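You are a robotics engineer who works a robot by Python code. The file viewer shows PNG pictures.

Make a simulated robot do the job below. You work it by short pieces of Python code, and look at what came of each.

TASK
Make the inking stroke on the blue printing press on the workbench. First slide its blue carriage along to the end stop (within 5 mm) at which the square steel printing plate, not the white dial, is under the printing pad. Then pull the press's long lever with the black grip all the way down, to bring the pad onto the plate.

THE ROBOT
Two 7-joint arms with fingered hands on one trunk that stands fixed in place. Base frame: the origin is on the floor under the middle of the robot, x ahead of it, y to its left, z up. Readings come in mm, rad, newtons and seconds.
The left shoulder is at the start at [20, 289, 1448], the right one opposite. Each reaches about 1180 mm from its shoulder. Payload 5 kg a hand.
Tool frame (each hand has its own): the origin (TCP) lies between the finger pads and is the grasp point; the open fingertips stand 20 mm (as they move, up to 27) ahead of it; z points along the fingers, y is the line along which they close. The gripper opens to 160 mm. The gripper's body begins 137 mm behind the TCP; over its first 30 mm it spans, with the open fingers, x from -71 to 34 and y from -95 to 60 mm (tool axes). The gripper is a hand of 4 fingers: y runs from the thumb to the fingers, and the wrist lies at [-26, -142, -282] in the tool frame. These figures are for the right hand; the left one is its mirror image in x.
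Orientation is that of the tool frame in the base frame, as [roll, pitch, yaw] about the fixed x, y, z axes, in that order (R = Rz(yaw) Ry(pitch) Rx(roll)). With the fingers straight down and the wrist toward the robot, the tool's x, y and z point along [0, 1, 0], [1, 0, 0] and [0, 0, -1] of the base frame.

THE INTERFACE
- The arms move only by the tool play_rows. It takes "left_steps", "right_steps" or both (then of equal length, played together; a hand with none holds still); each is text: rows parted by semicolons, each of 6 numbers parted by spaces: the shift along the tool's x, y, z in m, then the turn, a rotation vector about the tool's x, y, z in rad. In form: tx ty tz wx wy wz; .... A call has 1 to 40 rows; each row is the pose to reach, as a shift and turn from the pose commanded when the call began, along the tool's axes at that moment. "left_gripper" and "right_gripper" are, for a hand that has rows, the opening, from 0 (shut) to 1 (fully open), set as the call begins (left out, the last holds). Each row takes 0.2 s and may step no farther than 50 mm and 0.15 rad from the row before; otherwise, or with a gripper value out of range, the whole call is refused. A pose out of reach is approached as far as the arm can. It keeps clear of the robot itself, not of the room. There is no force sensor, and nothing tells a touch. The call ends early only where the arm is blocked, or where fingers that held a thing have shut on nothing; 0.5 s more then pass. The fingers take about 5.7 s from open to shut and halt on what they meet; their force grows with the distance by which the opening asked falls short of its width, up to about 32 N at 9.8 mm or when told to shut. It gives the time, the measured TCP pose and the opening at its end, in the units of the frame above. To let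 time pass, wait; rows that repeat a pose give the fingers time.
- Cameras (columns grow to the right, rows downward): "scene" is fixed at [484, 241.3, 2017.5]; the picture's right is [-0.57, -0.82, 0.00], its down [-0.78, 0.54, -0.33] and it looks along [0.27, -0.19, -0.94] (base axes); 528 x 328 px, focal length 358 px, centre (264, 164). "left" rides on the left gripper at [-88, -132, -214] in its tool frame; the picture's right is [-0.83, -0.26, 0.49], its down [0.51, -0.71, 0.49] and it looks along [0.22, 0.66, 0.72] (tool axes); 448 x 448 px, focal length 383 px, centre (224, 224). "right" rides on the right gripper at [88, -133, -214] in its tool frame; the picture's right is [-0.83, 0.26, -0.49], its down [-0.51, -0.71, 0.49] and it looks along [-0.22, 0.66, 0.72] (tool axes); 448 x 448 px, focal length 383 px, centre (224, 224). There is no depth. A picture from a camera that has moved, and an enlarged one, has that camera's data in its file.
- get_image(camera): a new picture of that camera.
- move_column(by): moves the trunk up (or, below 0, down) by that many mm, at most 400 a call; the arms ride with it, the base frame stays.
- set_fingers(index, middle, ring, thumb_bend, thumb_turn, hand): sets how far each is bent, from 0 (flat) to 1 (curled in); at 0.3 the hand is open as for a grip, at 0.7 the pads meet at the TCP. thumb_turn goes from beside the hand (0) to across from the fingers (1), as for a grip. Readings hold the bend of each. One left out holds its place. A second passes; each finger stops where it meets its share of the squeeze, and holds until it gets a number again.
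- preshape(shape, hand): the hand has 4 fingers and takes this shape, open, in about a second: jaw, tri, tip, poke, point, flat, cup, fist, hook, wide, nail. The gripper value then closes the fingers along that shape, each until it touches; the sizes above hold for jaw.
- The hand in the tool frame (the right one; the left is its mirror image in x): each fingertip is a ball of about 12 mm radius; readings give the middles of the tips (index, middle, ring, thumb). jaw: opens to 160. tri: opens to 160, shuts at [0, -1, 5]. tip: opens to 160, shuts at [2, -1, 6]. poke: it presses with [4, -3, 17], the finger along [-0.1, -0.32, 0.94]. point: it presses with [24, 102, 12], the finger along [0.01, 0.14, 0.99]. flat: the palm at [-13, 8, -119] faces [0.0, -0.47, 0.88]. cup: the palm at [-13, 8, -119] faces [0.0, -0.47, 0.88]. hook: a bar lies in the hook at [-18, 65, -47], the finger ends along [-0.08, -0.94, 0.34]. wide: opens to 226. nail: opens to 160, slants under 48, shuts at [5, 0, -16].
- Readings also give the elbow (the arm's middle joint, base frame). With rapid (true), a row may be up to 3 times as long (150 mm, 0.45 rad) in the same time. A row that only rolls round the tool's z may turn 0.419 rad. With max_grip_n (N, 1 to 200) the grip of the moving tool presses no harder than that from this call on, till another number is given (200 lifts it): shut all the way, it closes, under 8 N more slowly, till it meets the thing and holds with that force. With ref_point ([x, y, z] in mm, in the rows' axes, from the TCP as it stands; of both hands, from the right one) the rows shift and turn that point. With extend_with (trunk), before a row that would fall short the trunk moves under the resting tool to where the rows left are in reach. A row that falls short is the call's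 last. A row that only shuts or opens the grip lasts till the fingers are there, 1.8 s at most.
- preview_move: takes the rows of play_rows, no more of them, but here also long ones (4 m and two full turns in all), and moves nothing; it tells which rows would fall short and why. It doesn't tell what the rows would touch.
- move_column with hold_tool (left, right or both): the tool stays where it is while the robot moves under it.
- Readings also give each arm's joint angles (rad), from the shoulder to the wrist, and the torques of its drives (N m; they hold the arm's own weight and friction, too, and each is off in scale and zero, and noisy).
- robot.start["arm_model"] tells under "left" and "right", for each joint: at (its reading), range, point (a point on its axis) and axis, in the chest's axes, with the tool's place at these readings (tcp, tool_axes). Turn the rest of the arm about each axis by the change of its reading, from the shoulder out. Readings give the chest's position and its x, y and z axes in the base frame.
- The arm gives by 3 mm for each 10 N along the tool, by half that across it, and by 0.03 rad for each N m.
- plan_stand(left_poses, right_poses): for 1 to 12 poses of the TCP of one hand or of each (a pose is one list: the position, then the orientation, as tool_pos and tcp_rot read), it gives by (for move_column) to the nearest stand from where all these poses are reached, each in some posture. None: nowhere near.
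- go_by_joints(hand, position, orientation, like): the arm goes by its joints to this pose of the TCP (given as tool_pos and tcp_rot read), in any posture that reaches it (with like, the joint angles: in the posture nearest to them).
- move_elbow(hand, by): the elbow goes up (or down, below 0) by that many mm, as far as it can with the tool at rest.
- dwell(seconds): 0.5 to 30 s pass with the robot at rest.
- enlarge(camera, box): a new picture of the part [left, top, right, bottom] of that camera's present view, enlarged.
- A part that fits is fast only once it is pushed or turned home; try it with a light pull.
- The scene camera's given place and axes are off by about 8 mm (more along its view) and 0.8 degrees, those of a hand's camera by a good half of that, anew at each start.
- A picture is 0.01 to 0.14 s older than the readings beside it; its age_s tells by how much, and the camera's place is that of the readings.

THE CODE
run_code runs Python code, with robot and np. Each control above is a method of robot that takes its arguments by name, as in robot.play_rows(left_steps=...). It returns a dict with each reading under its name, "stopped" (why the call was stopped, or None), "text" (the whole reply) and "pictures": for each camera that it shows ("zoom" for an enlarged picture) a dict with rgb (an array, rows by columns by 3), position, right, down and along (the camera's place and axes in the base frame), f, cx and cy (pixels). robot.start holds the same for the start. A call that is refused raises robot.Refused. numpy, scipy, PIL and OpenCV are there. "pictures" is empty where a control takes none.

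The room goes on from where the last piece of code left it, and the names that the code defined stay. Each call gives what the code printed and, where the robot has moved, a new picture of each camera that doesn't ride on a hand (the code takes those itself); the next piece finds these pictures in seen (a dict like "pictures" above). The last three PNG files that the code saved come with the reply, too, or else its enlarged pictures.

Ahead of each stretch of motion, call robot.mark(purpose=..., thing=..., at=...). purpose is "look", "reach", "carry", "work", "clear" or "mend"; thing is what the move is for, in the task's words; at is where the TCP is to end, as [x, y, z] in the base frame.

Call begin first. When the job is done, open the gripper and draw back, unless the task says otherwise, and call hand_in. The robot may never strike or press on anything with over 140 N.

Request:
begin()

```text
The code runs in /workdir/runs/start0.
time: 0.0
left_tool_pos: [573.4, 390.7, 1422.5]
left_tcp_rot: [-3.141, 0.001, 1.57]
left_grip_width: 159.8
left_shape: jaw
left_bend: [0.3, 0.3, 0.3, 0.3, 0.97]
left_fingertips: [[-11.3, 91.4, 4.6], [18.8, 91.8, 6.1], [48.6, 93.3, 0.2], [0.6, -92.8, 2.8]]
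left_joint angles: [2.845, 1.114, 0.73, 2.086, 1.674, 1.213, -2.3]
left_joint torques: [26.21, -21.36, 23.39, -12.35, -2.67, -2.75, 0.18]
left_elbow: [107.7, 679.5, 1649.3]
right_tool_pos: [717.5, -198.4, 1396.4]
right_tcp_rot: [3.141, 0.0, 1.572]
right_grip_width: 159.5
right_shape: jaw
right_bend: [0.3, 0.3, 0.3, 0.3, 0.97]
right_fingertips: [[11.2, 91.7, 5.1], [-19.9, 91.9, 5.5], [-48.7, 93.1, 0.1], [-0.5, -93.0, 3.7]]
right_joint angles: [2.82, -0.017, 0.12, 1.782, -0.23, -0.4, 0.295]
right_joint torques: [38.4, 2.91, -0.67, -20.42, 0.41, 3.42, 0.07]
right_elbow: [193.0, -275.5, 1860.5]
trunk travel left (down, up): [-450.0, 240.0]
chest position: [9.4, 4.3, 1446.8]
chest axes: [[1.0, 0.0, -0.0061], [0.0, 1.0, -0.0023], [0.0061, 0.0023, 1.0]]
at 0 s; pictures: scene
```

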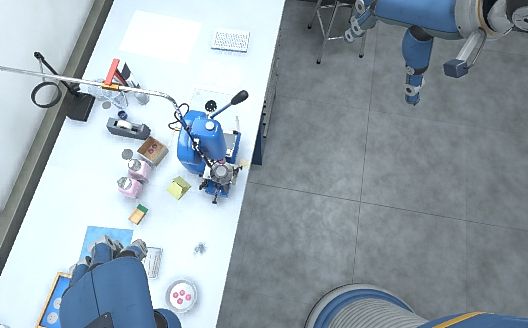

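```python
from PIL import Image
import json
print(robot.start.keys())
print(robot.start['arm_model'])
p=robot.start['pictures']['scene']
print({k:v for k,v in p.items() if k!='rgb'})
z=robot.enlarge(camera='scene',box=[160,80,270,215])
zp=z['pictures']['zoom'];print({k:v for k,v in zp.items() if k!='rgb'}, zp['rgb'].shape)
Image.fromarray(zp['rgb']).save('z.png')
for c in ['left','right']:
    r=robot.get_image(camera=c)['pictures'][c]
    print({k:v for k,v in r.items() if k!='rgb'})
    Image.fromarray(r['rgb']).save(c+'.png')
```

```text
dict_keys(['stopped', 'text', 'time', 'left_tool_pos', 'left_tcp_rot', 'left_grip_width', 'left_shape', 'left_bend', 'left_fingertips', 'left_joint angles', 'left_joint torques', 'left_elbow', 'right_tool_pos', 'right_tcp_rot', 'right_grip_width', 'right_shape', 'right_bend', 'right_fingertips', 'right_joint angles', 'right_joint torques', 'right_elbow', 'trunk travel left (down, up)', 'chest position', 'chest axes', 'pictures', 'arm_model'])
{'left': {'at': [2.84454, 1.11317, 0.72937, 2.08637, 1.67395, 1.2137, -2.30017], 'range': [[-1.15192, 2.96706], [-0.40143, 2.56563], [-2.56563, 2.56563], [0.03491, 2.51327], [-2.86234, 2.86234], [-2.00713, 2.00713], [-3.00197, 3.00197]], 'point': [[11.1, 204.9, 1.5], [11.1, 285.8, 1.7], [28.1, 406.0, 58.7], [98.4, 676.3, 204.3], [210.9, 606.0, 236.7], [409.7, 409.8, 265.3], [443.3, 410.0, 221.7]], 'axis': [[0.0, -1.0, -0.0023], [-0.958, -0.0007, 0.2868], [-0.1267, -0.8961, -0.4253], [0.4466, 0.3313, -0.8311], [-0.7081, 0.6987, -0.102], [0.59, 0.6648, 0.4582], [-0.6109, -0.0034, 0.7917]], 'slides': [False, False, False, False, False, False, False], 'tcp': [555.4, 384.6, -15.1], 'tool_axes': [[-0.0004, 1.0, 0.004], [0.9999, 0.0003, 0.0115], [0.0115, 0.004, -0.9999]]}, 'right': {'at': [2.82045, -0.01728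, 0.12113, 1.78198, -0.22951, -0.39985, 0.29548], 'range': [[-1.15192, 2.96706], [-0.40143, 2.56563], [-2.56563, 2.56563], [0.03491, 2.51327], [-2.86234, 2.86234], [-2.00713, 2.00713], [-3.00197, 3.00197]], 'point': [[11.1, -211.5, 0.5], [11.1, -292.4, 0.3], [52.7, -290.3, 127.9], [182.3, -281.4, 414.8], [312.9, -264.7, 378.5], [553.5, -232.3, 237.6], [587.1, -232.1, 194.1]], 'axis': [[0.0, -1.0, -0.0023], [0.9508, 0.0007, -0.3098], [0.3098, 0.0151, 0.9507], [-0.1202, 0.9925, 0.0234], [0.8573, 0.1157, -0.5017], [0.231, -0.9573, 0.174], [0.6106, 0.0034, -0.7919]], 'slides': [False, False, False, False, False, False, False], 'tcp': [699.1, -204.7, -42.6], 'tool_axes': [[-0.0004, 1.0, 0.004], [0.9999, 0.0004, 0.0111], [0.011, 0.004, -0.9999]]}}
{'position': array([ 484. ,  241.3, 2017.5]), 'right': array([-0.5705, -0.8213,  0.    ]), 'down': array([-0.7755,  0.5386, -0.3293]), 'along': array([ 0.2705, -0.1879, -0.9442]), 'f': 358.3, 'cx': 264.0, 'cy': 164.0, 'age_s': 0.102}
{'position': array([ 484. ,  241.3, 2017.5]), 'right': array([-0.5705, -0.8213,  0.    ]), 'down': array([-0.7755,  0.5386, -0.3293]), 'along': array([ 0.2705, -0.1879, -0.9442]), 'f': 870.6, 'cx': 383.1, 'cy': 204.1, 'age_s': 0.102} (328, 528, 3)
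{'position': array([ 442.3,  304.1, 1636.9]), 'right': array([-0.2584, -0.8353, -0.4853]), 'down': array([-0.7091,  0.5051, -0.4919]), 'along': array([ 0.6561,  0.217 , -0.7228]), 'f': 382.6, 'cx': 224.0, 'cy': 224.0, 'age_s': 0.081}
{'position': array([ 584.6, -110.1, 1610. ]), 'right': array([ 0.2596, -0.8344,  0.4862]), 'down': array([-0.7093, -0.5063, -0.4903]), 'along': array([ 0.6553, -0.2177, -0.7233]), 'f': 382.6, 'cx': 224.0, 'cy': 224.0, 'age_s': 0.093}
at 0 s; pictures: z.png, left.png, right.png
```

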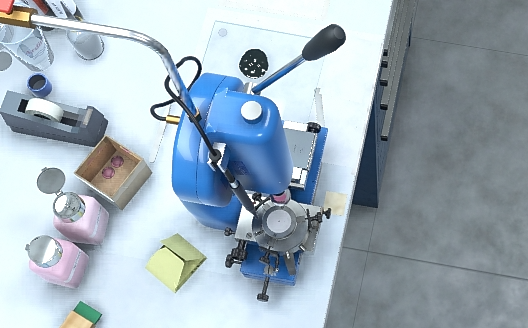

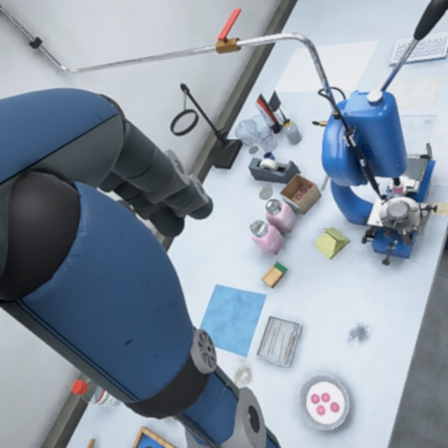

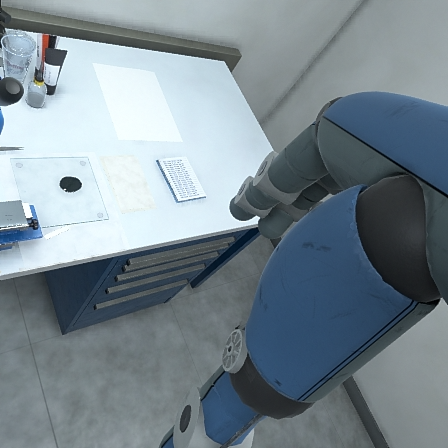

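```python
def zoom(cam,box,name,scale=2):
    z=robot.enlarge(camera=cam,box=box)['pictures']['zoom']
    im=Image.fromarray(z['rgb']); 
    im=im.resize((im.width*scale,im.height*scale),Image.LANCZOS); im.save(name)
    z=dict(z); z['f']*=scale; z['cx']=z['cx']*scale; z['cy']=z['cy']*scale
    print(name,im.size,{k:v for k,v in z.items() if k!='rgb'})
    return z
S1=zoom('scene',[175,140,263,210],'a.png')
S2=zoom('scene',[180,85,270,155],'b.png')
L1=zoom('left',[345,140,448,270],'c.png')
```

```text
a.png (1056, 656) {'position': array([ 484. ,  241.3, 2017.5]), 'right': array([-0.5705, -0.8213,  0.    ]), 'down': array([-0.7755,  0.5386, -0.3293]), 'along': array([ 0.2705, -0.1879, -0.9442]), 'f': 3357.8, 'cx': 949.8, 'cy': 225.0, 'age_s': 0.102}
b.png (1056, 656) {'position': array([ 484. ,  241.3, 2017.5]), 'right': array([-0.5705, -0.8213,  0.    ]), 'down': array([-0.7755,  0.5386, -0.3293]), 'along': array([ 0.2705, -0.1879, -0.9442]), 'f': 3357.8, 'cx': 893.4, 'cy': 740.4, 'age_s': 0.102}
c.png (896, 896) {'position': array([ 442.3,  304.1, 1636.9]), 'right': array([-0.2584, -0.8353, -0.4853]), 'down': array([-0.7091,  0.5051, -0.4919]), 'along': array([ 0.6561,  0.217 , -0.7228]), 'f': 2637.2, 'cx': -647.8, 'cy': 579.0, 'age_s': 0.081}
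at 0 s; pictures: a.png, b.png, c.png
```

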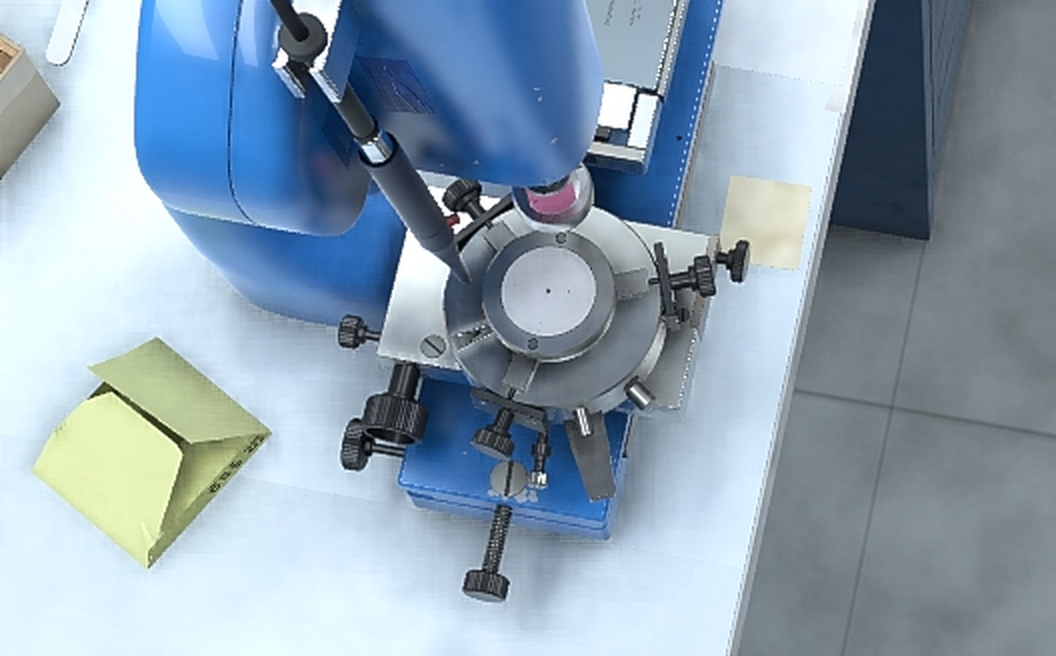

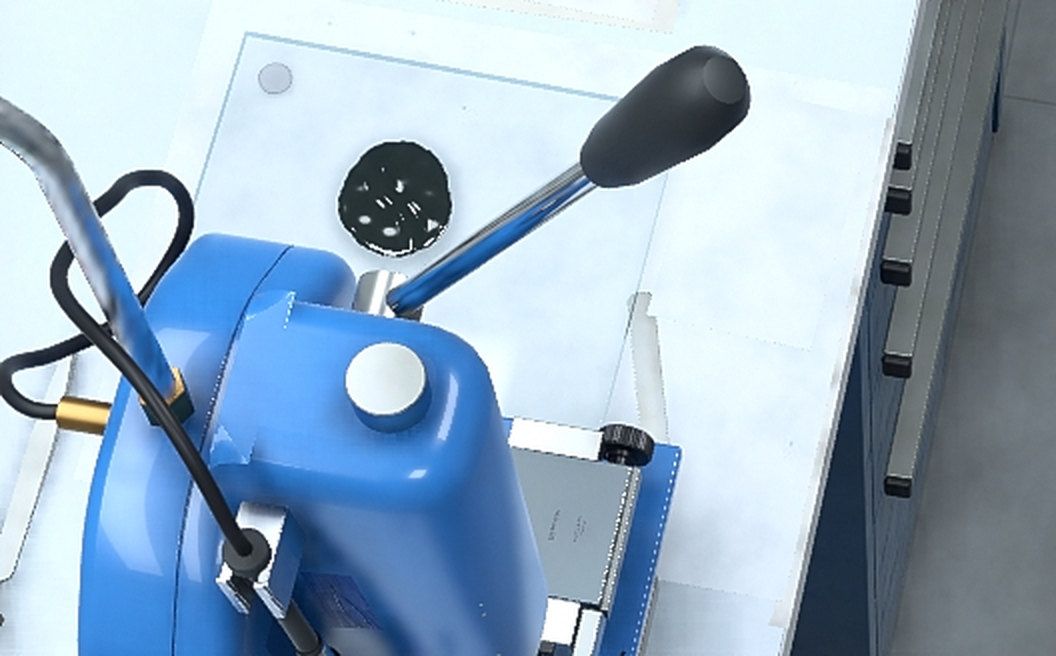

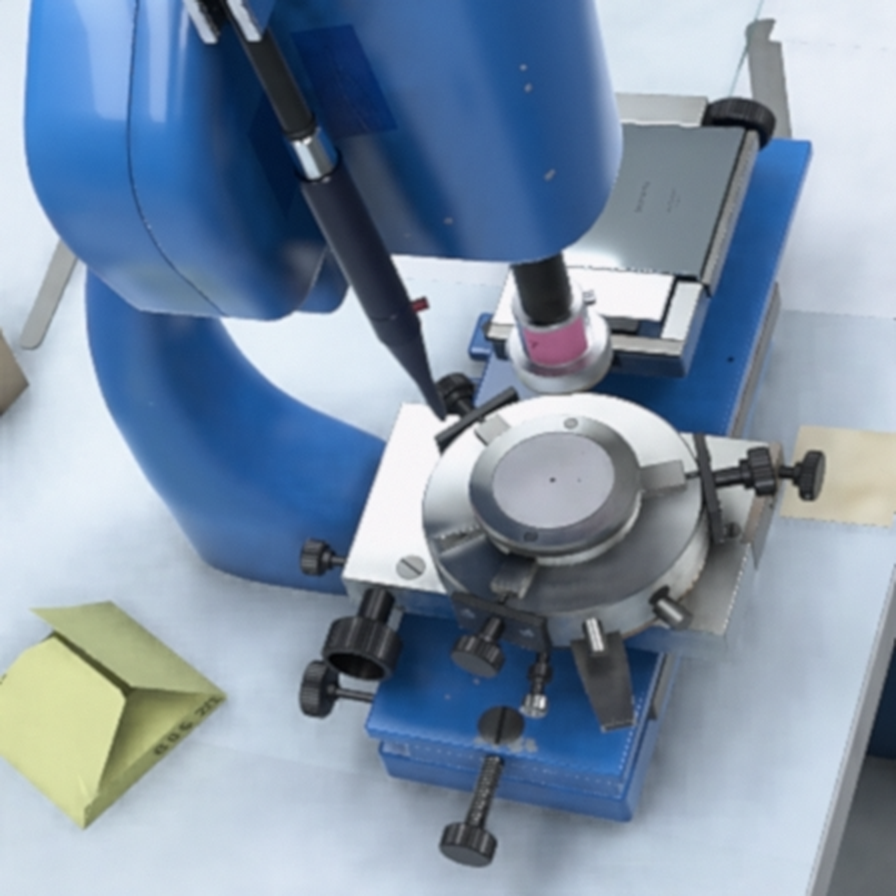

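```python
R1=zoom('right',[0,175,80,255],'a.png')
L2=zoom('left',[330,0,448,125],'b.png')
R2=zoom('right',[0,60,100,160],'c.png')
```

```text
a.png (896, 896) {'position': array([ 584.6, -110.1, 1610. ]), 'right': array([ 0.2596, -0.8344,  0.4862]), 'down': array([-0.7093, -0.5063, -0.4903]), 'along': array([ 0.6553, -0.2177, -0.7233]), 'f': 4285.6, 'cx': 2508.8, 'cy': 548.8, 'age_s': 0.093}
b.png (896, 896) {'position': array([ 442.3,  304.1, 1636.9]), 'right': array([-0.2584, -0.8353, -0.4853]), 'down': array([-0.7091,  0.5051, -0.4919]), 'along': array([ 0.6561,  0.217 , -0.7228]), 'f': 2742.8, 'cx': -709.6, 'cy': 1605.6, 'age_s': 0.081}
c.png (896, 896) {'position': array([ 584.6, -110.1, 1610. ]), 'right': array([ 0.2596, -0.8344,  0.4862]), 'down': array([-0.7093, -0.5063, -0.4903]), 'along': array([ 0.6553, -0.2177, -0.7233]), 'f': 3428.4, 'cx': 2007.0, 'cy': 1469.4, 'age_s': 0.093}
at 0 s; pictures: a.png, b.png, c.png
```

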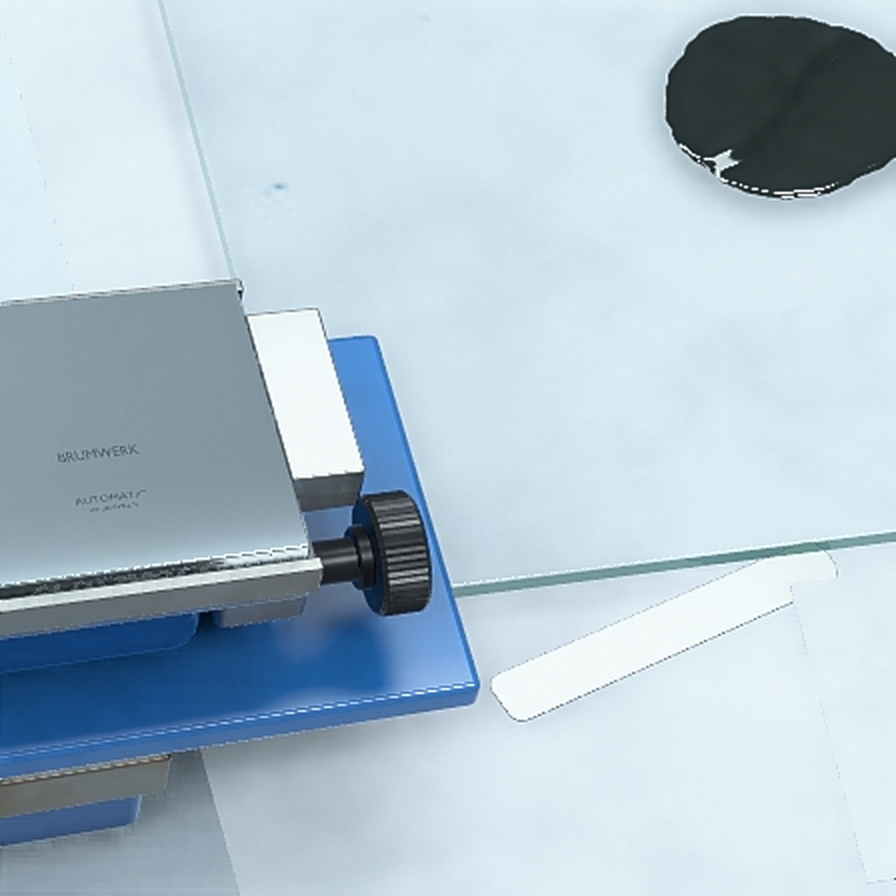

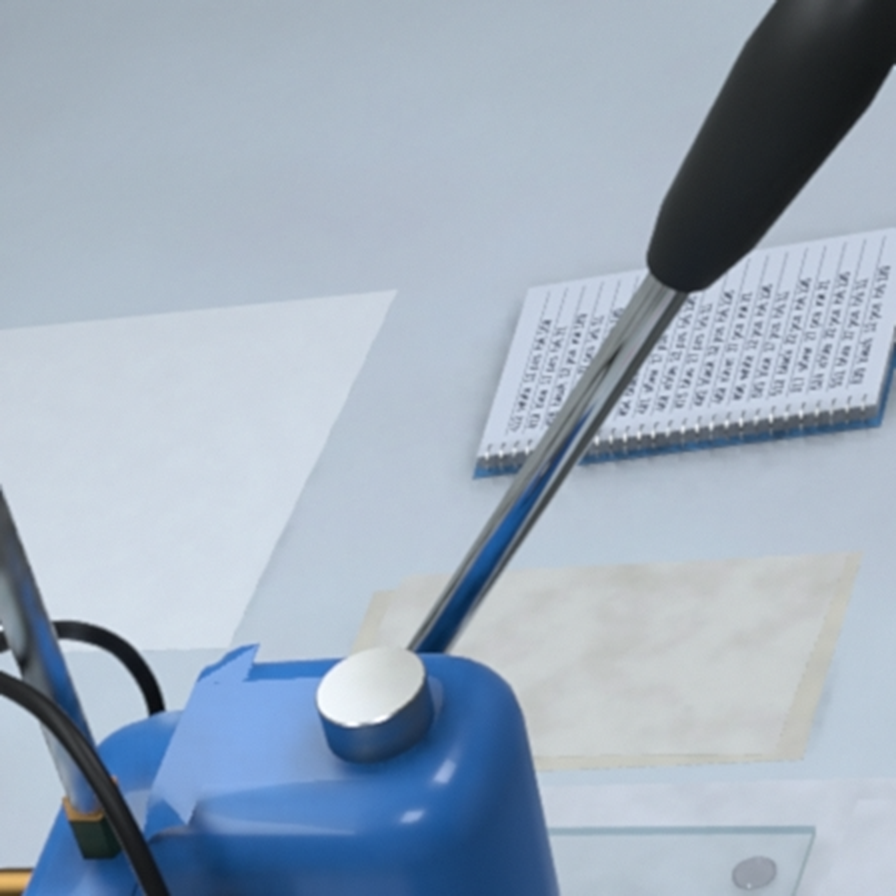

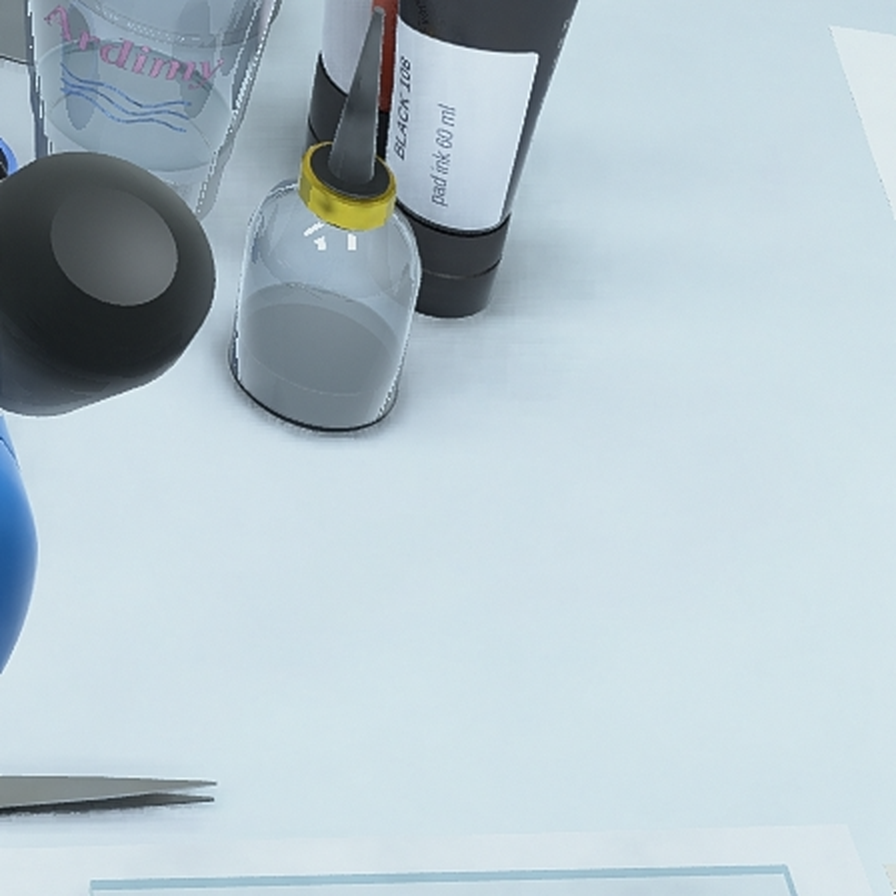

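```python
np.set_printoptions(precision=1,suppress=True)
def ray(c,u,v):
    d=np.array(c['along'])+np.array(c['right'])*(u-c['cx'])/c['f']+np.array(c['down'])*(v-c['cy'])/c['f']
    return np.array(c['position'],float),d/np.linalg.norm(d)
def tri(*obs):
    A=np.zeros((3,3));b=np.zeros(3);rs=[]
    for c,u,v in obs:
        o,d=ray(c,u,v);M=np.eye(3)-np.outer(d,d);A+=M;b+=M@o;rs.append((o,M))
    p=np.linalg.solve(A,b)
    return p,[round(float(np.linalg.norm(M@(p-o))),1) for o,M in rs]
def onz(c,u,v,z):
    o,d=ray(c,u,v);return o+d*(z-o[2])/d[2]
def proj(c,p):
    q=np.array(p)-c['position'];z=q@c['along']
    return np.array([c['cx']+c['f']*(q@c['right'])/z,c['cy']+c['f']*(q@c['down'])/z])
F={
'dial':[(S1,548,291),(L1,552,480)],
'screw near':[(S1,509,478),(L1,501,724)],
'car near front':[(S1,609,522),(L1,627,783)],
'car near back':[(S1,399,482),(L1,367,729)],
'car far front':[(S2,681,447),(L1,811,142),(R1,479,685)],
'hole':[(S1,679,138),(L1,731,359)],
'screw table':[(S1,432,346),(L1,411,567)],
'cap':[(S2,386,378),(L2,372,688)],
'gripbase':[(S2,597,170),(L2,678,268)],
'griptip':[(S2,724,79),(R2,114,245)],
'ink':[(S2,395,198),(R1,787,105)],
'text':[(S2,554,524),(L1,642,198),(R1,98,453)],
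'knob':[(S2,627,443),(L1,739,118),(R1,395,552)],
'base near front':[(S1,609,540),(L1,629,820)],
'paper':[(S1,148,568),(L1,85,828)],
'paper2':[(S1,271,432),(L1,227,697)],
'tape':[(S1,731,176),(L1,800,427)],
}
for k,o in F.items(): print(k,*tri(*o))
```

```text
dial [843.9 163.9 972.4] [10.4, 10.4]
screw near [810.2 206.6 928.5] [10.4, 10.4]
car near front [782.3 187.1 916.7] [11.1, 11.1]
car near back [829.4 237.4 928.3] [10.0, 10.0]
car far front [969.2  16.5 865.5] [14.6, 11.7, 6.9]
hole [887.9  90.7 909.7] [11.3, 11.3]
screw table [857.6 203.8 946.7] [9.9, 9.9]
cap [ 870.2  143.  1227.9] [8.4, 8.4]
gripbase [ 863.3   76.7 1281.2] [8.0, 8.0]
griptip [ 846.1   39.1 1323.9] [5.4, 5.4]
ink [1116.1   39.   859.6] [7.4, 7.4]
text [951.2  79.2 909.9] [13.9, 11.5, 6.4]
knob [970.2  36.9 893.6] [14.1, 12.0, 6.4]
base near front [782.9 189.3 894.4] [11.2, 11.2]
paper [855.7 321.5 911.7] [8.8, 8.8]
paper2 [878.2 264.  899.6] [9.9, 9.9]
tape [879.4  77.9 870.2] [11.8, 11.8]
at 0 s; pictures: none, as the robot has not moved
```

```python
S3=zoom('scene',[110,0,290,112],'a.png')
L3=zoom('left',[270,0,448,178],'b.png')
R3=zoom('right',[0,40,230,270],'c.png')
```

```text
a.png (1056, 656) {'position': array([ 484. ,  241.3, 2017.5]), 'right': array([-0.6, -0.8,  0. ]), 'down': array([-0.8,  0.5, -0.3]), 'along': array([ 0.3, -0.2, -0.9]), 'f': 2098.6, 'cx': 902.8, 'cy': 960.6, 'age_s': 0.102}
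b.png (896, 896) {'position': array([ 442.3,  304.1, 1636.9]), 'right': array([-0.3, -0.8, -0.5]), 'down': array([-0.7,  0.5, -0.5]), 'along': array([ 0.7,  0.2, -0.7]), 'f': 1926.2, 'cx': -231.6, 'cy': 1127.6, 'age_s': 0.081}
c.png (896, 896) {'position': array([ 584.6, -110.1, 1610. ]), 'right': array([ 0.3, -0.8,  0.5]), 'down': array([-0.7, -0.5, -0.5]), 'along': array([ 0.7, -0.2, -0.7]), 'f': 1490.6, 'cx': 872.6, 'cy': 716.8, 'age_s': 0.093}
at 0 s; pictures: a.png, b.png, c.png
```

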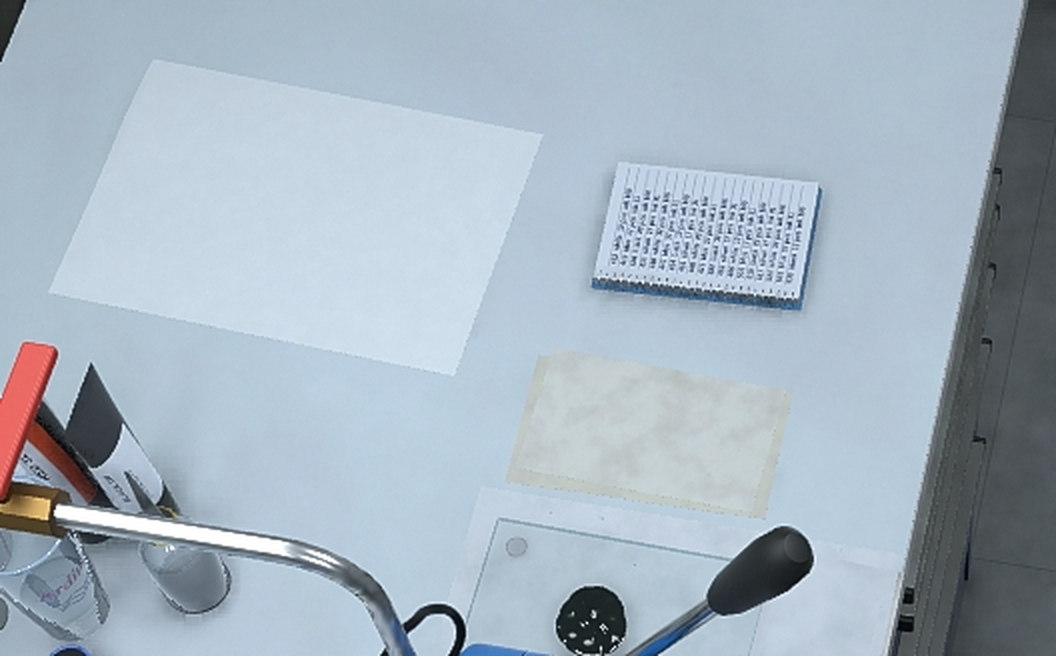

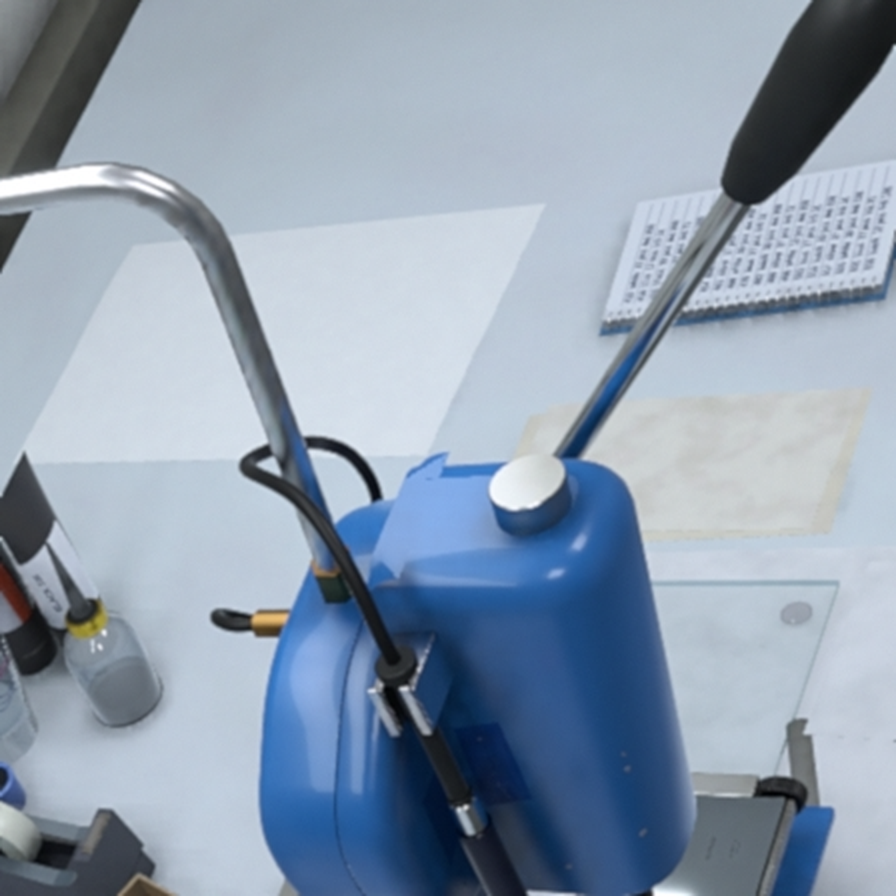

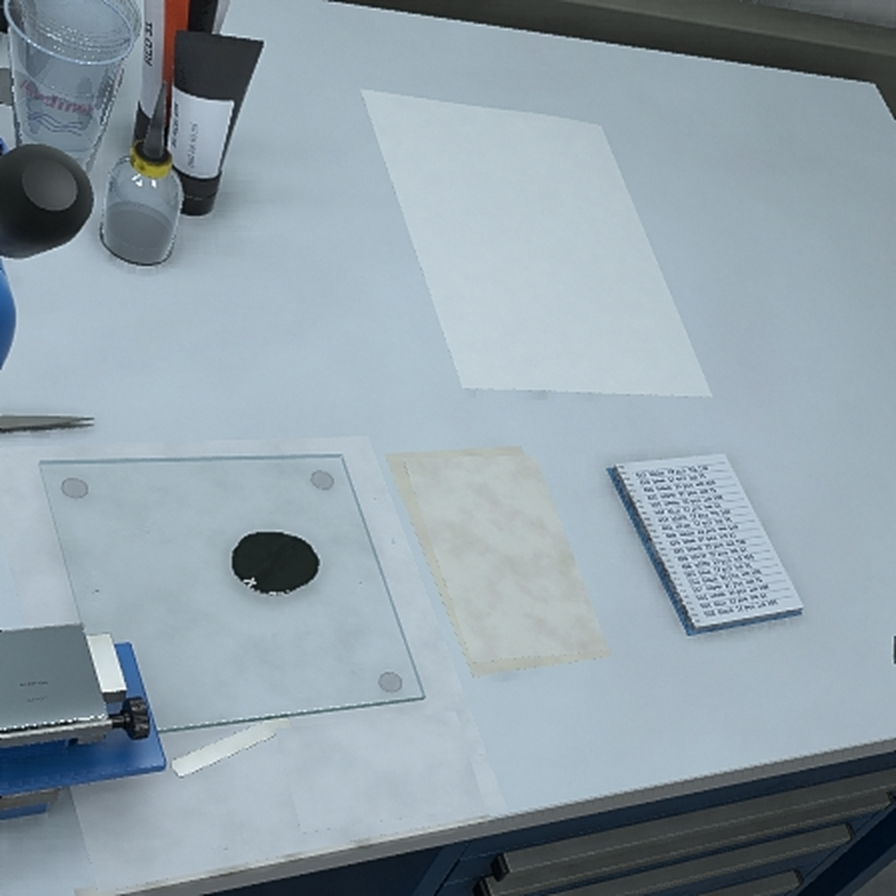

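```python
S4=zoom('scene',[60,200,260,328],'a.png')
L4=zoom('left',[180,230,398,448],'b.png')
S5=zoom('scene',[320,0,490,110],'c.png')
```

```text
a.png (1056, 656) {'position': array([ 484. ,  241.3, 2017.5]), 'right': array([-0.6, -0.8,  0. ]), 'down': array([-0.8,  0.5, -0.3]), 'along': array([ 0.3, -0.2, -0.9]), 'f': 1836.4, 'cx': 1061.0, 'cy': -184.4, 'age_s': 0.102}
b.png (896, 896) {'position': array([ 442.3,  304.1, 1636.9]), 'right': array([-0.3, -0.8, -0.5]), 'down': array([-0.7,  0.5, -0.5]), 'along': array([ 0.7,  0.2, -0.7]), 'f': 1572.6, 'cx': 180.8, 'cy': -24.6, 'age_s': 0.081}
c.png (1056, 656) {'position': array([ 484. ,  241.3, 2017.5]), 'right': array([-0.6, -0.8,  0. ]), 'down': array([-0.8,  0.5, -0.3]), 'along': array([ 0.3, -0.2, -0.9]), 'f': 2136.8, 'cx': -312.8, 'cy': 978.0, 'age_s': 0.102}
at 0 s; pictures: a.png, b.png, c.png
```

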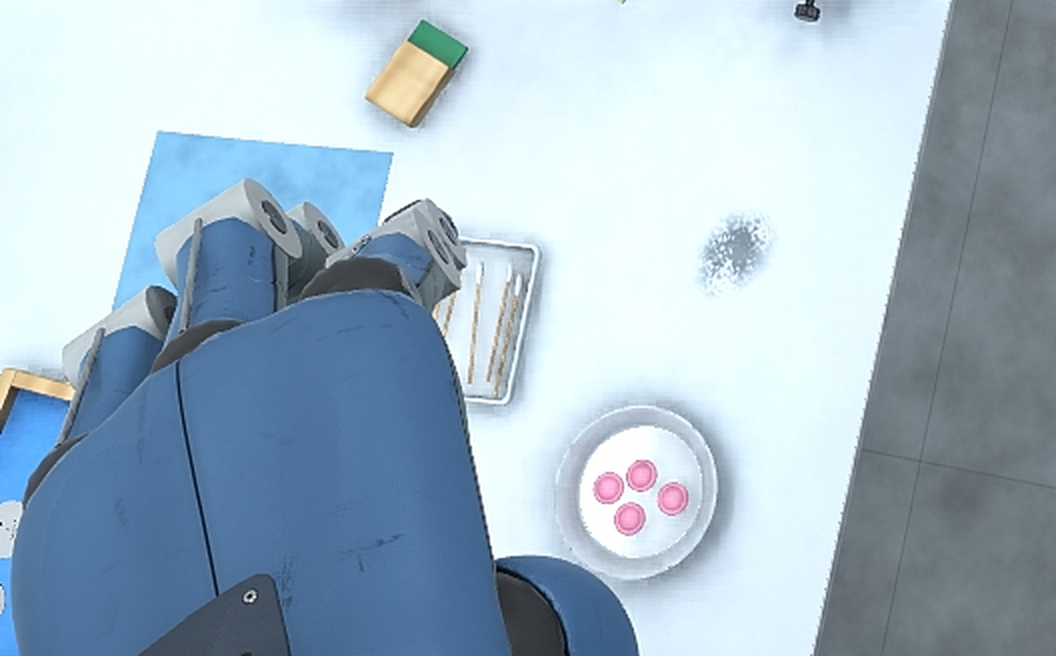

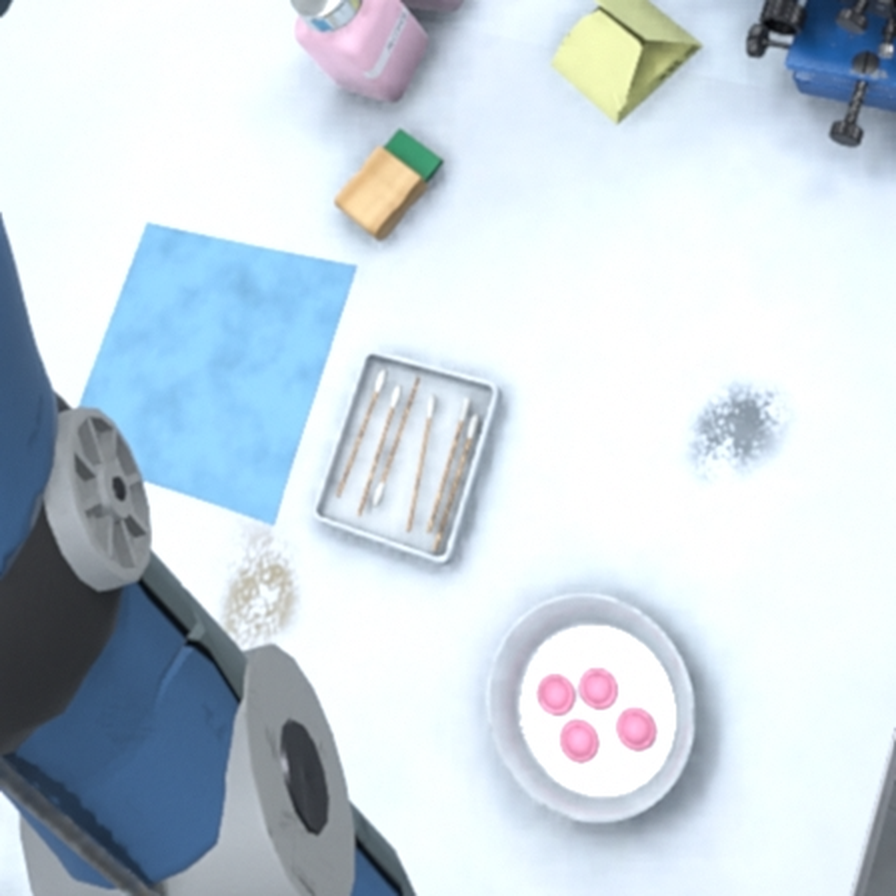

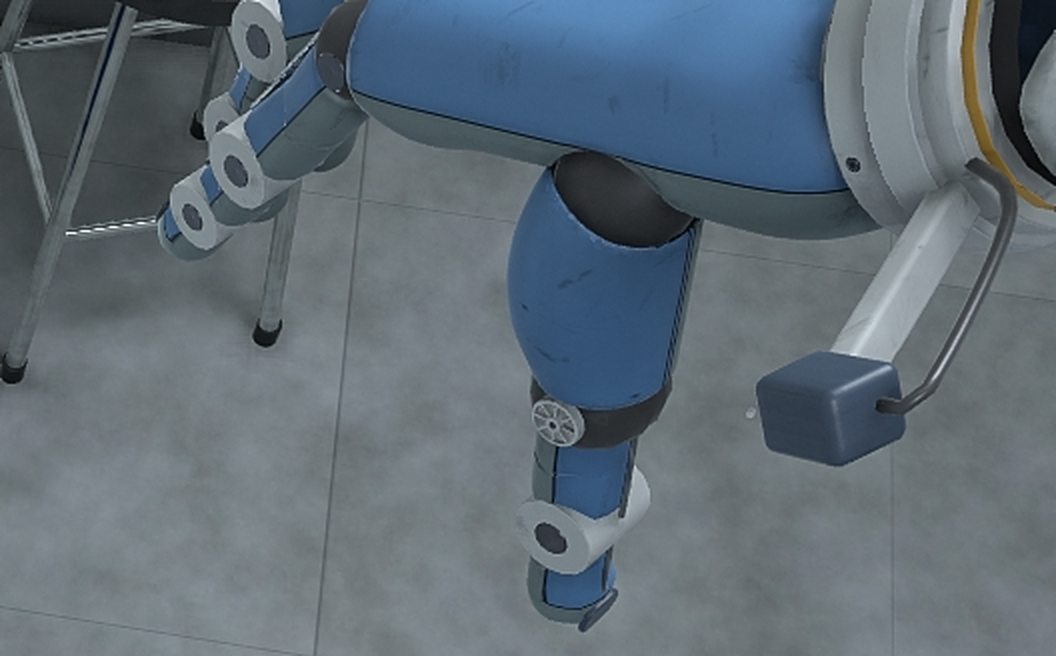

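```python
from scipy.spatial.transform import Rotation as Rot
from scipy.optimize import least_squares
for c in [S1,S2,S3,S4,S5]: c['cam']='scene'
for c in [L1,L2,L3,L4]: c['cam']='left'
for c in [R1,R2,R3]: c['cam']='right'
st=robot.start
def pose(r,h): return np.array(r[h+'_tool_pos'],float),Rot.from_euler('xyz',r[h+'_tcp_rot']).as_matrix()
pR,RR=pose(st,'right')
tips=[pR+RR@np.array(t) for t in st['right_fingertips']]
for t in tips: print(proj(S5,t), 12*S5['f']/((t-S5['position'])@S5['along']))
print(proj(S5,R1['position']))
F.update({
'p1':[(S3,543,134),(L3,545,204),(R3,712,397)],
'p2':[(S3,154,59),(L3,133,245),(R3,601,125)],
'p3':[(S3,49,292),(R3,360,90)],
'p4':[(S3,455,375),(R3,462,388)],
'n1':[(S3,619,162),(L3,637,202),(R3,724,454)],
'n2':[(S3,591,289),(L3,599,335),(R3,607,468)],
'n3':[(S3,801,310),(L3,884,299),(R3,688,635)],
't1':[(S3,791,392),(L3,871,389),(R3,611,656)],
't2':[(S3,766,519),(L3,831,533),(R3,474,677)],
't3':[(S3,506,482),(R3,386,453)],
'g1':[(S3,516,546),(R3,322,480)],
'g2':[(L3,796,613),(R3,390,682)],
'c1':[(S4,158,131),(L4,147,223)],
'c2':[(S4,393,153),(L4,357,266)],
'k1':[(S4,608,487),(L4,556,694)],
'k2':[(S4,642,474),(L4,598,688)],
'k3':[(S4,673,497),(L4,636,728)],
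'k4':[(S4,629,518),(L4,579,740)],
'e1':[(S4,423,19),(L4,400,129)],
'e2':[(S4,468,49),(L4,443,160)],
})
FLAT=['p1','p2','p3','p4','t1','t2','t3','c1','c2','tape']
LOOSE={'knob':4,'gripbase':4,'ink':2}
CAMS=['scene','left','right']
def corr(c,x):
    i=CAMS.index(c['cam']);e=x[6*i:6*i+6]
    M=np.array([c['right'],c['down'],c['along']]).T
    M2=M@Rot.from_rotvec(e[3:]).as_matrix()
    d=dict(c);d['position']=np.array(c['position'])+M@e[:3];d['right'],d['down'],d['along']=M2.T
    return d
KNOWN=[]
def BA(F,verbose=True):
    keys=list(F);P0=np.concatenate([tri(*F[k])[0] for k in keys])
    def res(x):
        r=[]
        for i,s in enumerate([1,.6,.6]):
            r+=list(x[6*i:6*i+3]/(np.array([5,5,8])*s));r+=list(x[6*i+3:6*i+6]/(0.009*s))
        cc={}
        for j,k in enumerate(keys):
            p=x[19+3*j:22+3*j]
            for c,u,v in F[k]:
                if id(c) not in cc: cc[id(c)]=corr(c,x)
                r+=list((proj(cc[id(c)],p)-[u,v])/(c['f']*0.0007*LOOSE.get(k,1)))
            if k in FLAT: r.append((p[2]-x[18])/0.7)
        for c,u,v,p,s in KNOWN: r+=list((proj(corr(c,x),p)-[u,v])/s)
        return np.array(r)
    s=least_squares(res,np.r_[np.zeros(18),870,P0],x_scale='jac')
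    C=np.linalg.inv(s.jac.T@s.jac);sd=np.sqrt(np.diag(C))
    P={k:s.x[19+3*j:22+3*j] for j,k in enumerate(keys)}
    print('cost',s.cost,len(s.fun)-len(s.x),'bench',s.x[18],sd[18])
    for i in range(3): print(CAMS[i],s.x[6*i:6*i+3],np.degrees(s.x[6*i+3:6*i+6]).round(2).tolist())
    if verbose:
        for j,k in enumerate(keys): print(k,P[k],sd[19+3*j:22+3*j],[round(float(np.linalg.norm(proj(corr(c,s.x),P[k])-[u,v])),1) for c,u,v in F[k]])
    return s.x[:19],P
X,P=BA(F)
```

```text
[155.  199.6] 33.753830808639094
[222.1 159.1] 33.476842039493405
[285.6 109. ] 33.44867495007143
[533.4 556. ] 36.07789422158973
[720.8 383.1]
cost 10.065998363726221 66 bench 805.9097502318493 11.097683039779687
scene [-4.3 -1.4 -5.1] [0.45, -0.62, -0.03]
left [ 1.5 -0.6 -0.7] [-0.32, 0.29, -0.21]
right [-0.9  0.7 -0.7] [-0.14, 0.13, 0.11]
dial [879.6 158.1 911.4] [ 6.4  3.3 10. ] [0.1, 0.0]
screw near [848.8 202.9 850.7] [ 6.4  3.4 11.1] [0.4, 0.2]
car near front [817.5 181.8 840.1] [ 6.1  3.4 11.3] [0.9, 0.4]
car near back [872.2 236.3 844.3] [ 6.7  3.6 11.2] [0.5, 0.3]
car far front [984.6  15.4 846.4] [7.4 3.7 9.9] [0.4, 0.8, 1.5]
hole [924.7  80.4 849.4] [ 7.2  3.5 10.9] [0.5, 0.2]
screw table [898.7 200.2 874.5] [ 6.8  3.4 10.6] [1.2, 0.6]
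cap [ 896.6  139.2 1202. ] [5.7 2.8 6.4] [0.6, 0.3]
gripbase [ 884.8   71.4 1263.5] [7.  3.8 7.3] [1.3, 0.6]
griptip [ 863.1   43.9 1311.4] [4.9 2.7 4.7] [0.2, 0.1]
ink [1157.2   43.7  812.8] [10.3  4.1 12.1] [2.0, 1.7]
text [965.6  79.7 892.5] [7.  3.4 9.2] [0.4, 0.3, 0.3]
knob [985.6  36.2 875. ] [ 7.9  3.8 10.8] [1.5, 2.1, 2.7]
base near front [819.3 183.9 812.7] [ 6.2  3.4 11.8] [0.3, 0.1]
paper [909.  329.9 808.2] [ 7.3  4.2 11.9] [1.0, 0.6]
paper2 [929.1 265.8 806.1] [ 7.5  3.8 11.8] [0.1, 0.1]
tape [916.3  66.4 805.9] [ 7.   3.5 11.1] [0.1, 0.1]
p1 [1517.6 -136.6  805.9] [14.7  5.7 11.1] [0.8, 0.2, 0.5]
p2 [1740.2   61.3  806.1] [17.9  5.3 11.2] [0.7, 0.3, 0.7]
p3 [1599.2  217.3  805.9] [15.8  5.1 11.1] [0.8, 0.5]
p4 [1377.4   19.4  806. ] [12.7  4.5 11.1] [1.0, 0.5]
n1 [1459.7 -165.8  813.5] [14.2  5.9 11.5] [0.4, 0.9, 0.6]
n2 [1384.2  -95.7  807.2] [12.9  5.1 11.3] [1.5, 0.4, 0.5]
n3 [1285.6 -204.7  806.4] [11.7  5.8 11.4] [0.6, 0.2, 0.2]
t1 [1234.1 -163.5  805.6] [10.8  5.4 11.1] [1.1, 0.6, 1.0]
t2 [1161.2  -94.1  805.9] [ 9.8  4.7 11.1] [0.5, 0.1, 0.4]
t3 [1286.    33.2  805.9] [11.4  4.3 11.1] [1.7, 0.9]
g1 [1238.    53.8  806.4] [10.8  4.1 11.2] [0.6, 0.3]
g2 [1125.5  -52.8  807.7] [ 9.3  4.3 10.8] [0.2, 0.1]
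c1 [1010.7  629.2  805.9] [ 8.3  7.3 11.1] [0.2, 0.1]
c2 [908.5 506.6 805.9] [ 7.   5.9 11.1] [0.5, 0.3]
k1 [645.4 491.6 811.7] [ 5.   5.8 14.4] [0.0, 0.0]
k2 [639.7 470.5 813.4] [ 4.9  5.6 14.5] [0.8, 0.5]
k3 [617.3 461.4 812.5] [ 4.8  5.5 15.1] [0.6, 0.3]
k4 [622.1 489.2 814.4] [ 4.8  5.9 14.9] [0.2, 0.1]
e1 [974.8 446.6 813.1] [ 8.1  5.3 11.8] [0.3, 0.2]
e2 [936.8 429.8 819.4] [ 7.6  5.1 11.7] [0.6, 0.4]
at 0 s; pictures: none, as the robot has not moved
```

```python
for t in tips: print(proj(corr(S5,X),t))
print(proj(corr(S5,X),R1['position']))
u=P['car far front']-P['car near front'];print(u,np.linalg.norm(u),np.degrees(np.arctan2(u[1],u[0])))
v=P['car near back']-P['car near front'];print(v,np.linalg.norm(v),np.degrees(np.arctan2(v[1],v[0])))
zb=X[18]
e=[onz(corr(S4,X),815,650,zb),onz(corr(S4,X),948,5,zb),onz(corr(S1,X),727,650,zb),onz(corr(S3,X),1020,5,zb),onz(corr(R3,X),890,736,zb),onz(corr(R3,X),100,886,zb)]
for a in e: print(a)
d=e[3]-e[0];print(np.degrees(np.arctan2(d[1],d[0])))
S6=zoom('scene',[205,125,260,180],'a.png')
L5=zoom('left',[373,170,448,245],'b.png')
S7=zoom('scene',[190,85,250,130],'c.png')
for c,n in [(S6,'scene'),(S7,'scene'),(L5,'left')]: c['cam']=n
```

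```text
[187.2 225.8]
[253.8 185.4]
[317.  135.5]
[566.  579.1]
[755.6 410.8]
[ 167.1 -166.4    6.2] 235.9022737348418 -44.88637171778127
[54.7 54.5  4.2] 77.34613564989688 44.90606532246825
[494.1 435.4 805.9]
[782.7 148.8 805.9]
[761.3 170.  805.9]
[1416.8 -485.6  805.9]
[1302.8 -372.6  805.9]
[926.6  11.1 805.9]
-44.94466991392306
a.png (1056, 656) {'position': array([ 484. ,  241.3, 2017.5]), 'right': array([-0.6, -0.8,  0. ]), 'down': array([-0.8,  0.5, -0.3]), 'along': array([ 0.3, -0.2, -0.9]), 'f': 4273.6, 'cx': 903.8, 'cy': 465.2, 'age_s': 0.102}
b.png (896, 896) {'position': array([ 442.3,  304.1, 1636.9]), 'right': array([-0.3, -0.8, -0.5]), 'down': array([-0.7,  0.5, -0.5]), 'along': array([ 0.7,  0.2, -0.7]), 'f': 4571.2, 'cx': -1780.0, 'cy': 645.2, 'age_s': 0.081}
c.png (1056, 656) {'position': array([ 484. ,  241.3, 2017.5]), 'right': array([-0.6, -0.8,  0. ]), 'down': array([-0.8,  0.5, -0.3]), 'along': array([ 0.3, -0.2, -0.9]), 'f': 5223.4, 'cx': 1169.4, 'cy': 1151.6, 'age_s': 0.102}
at 0 s; pictures: a.png, b.png, c.png
```

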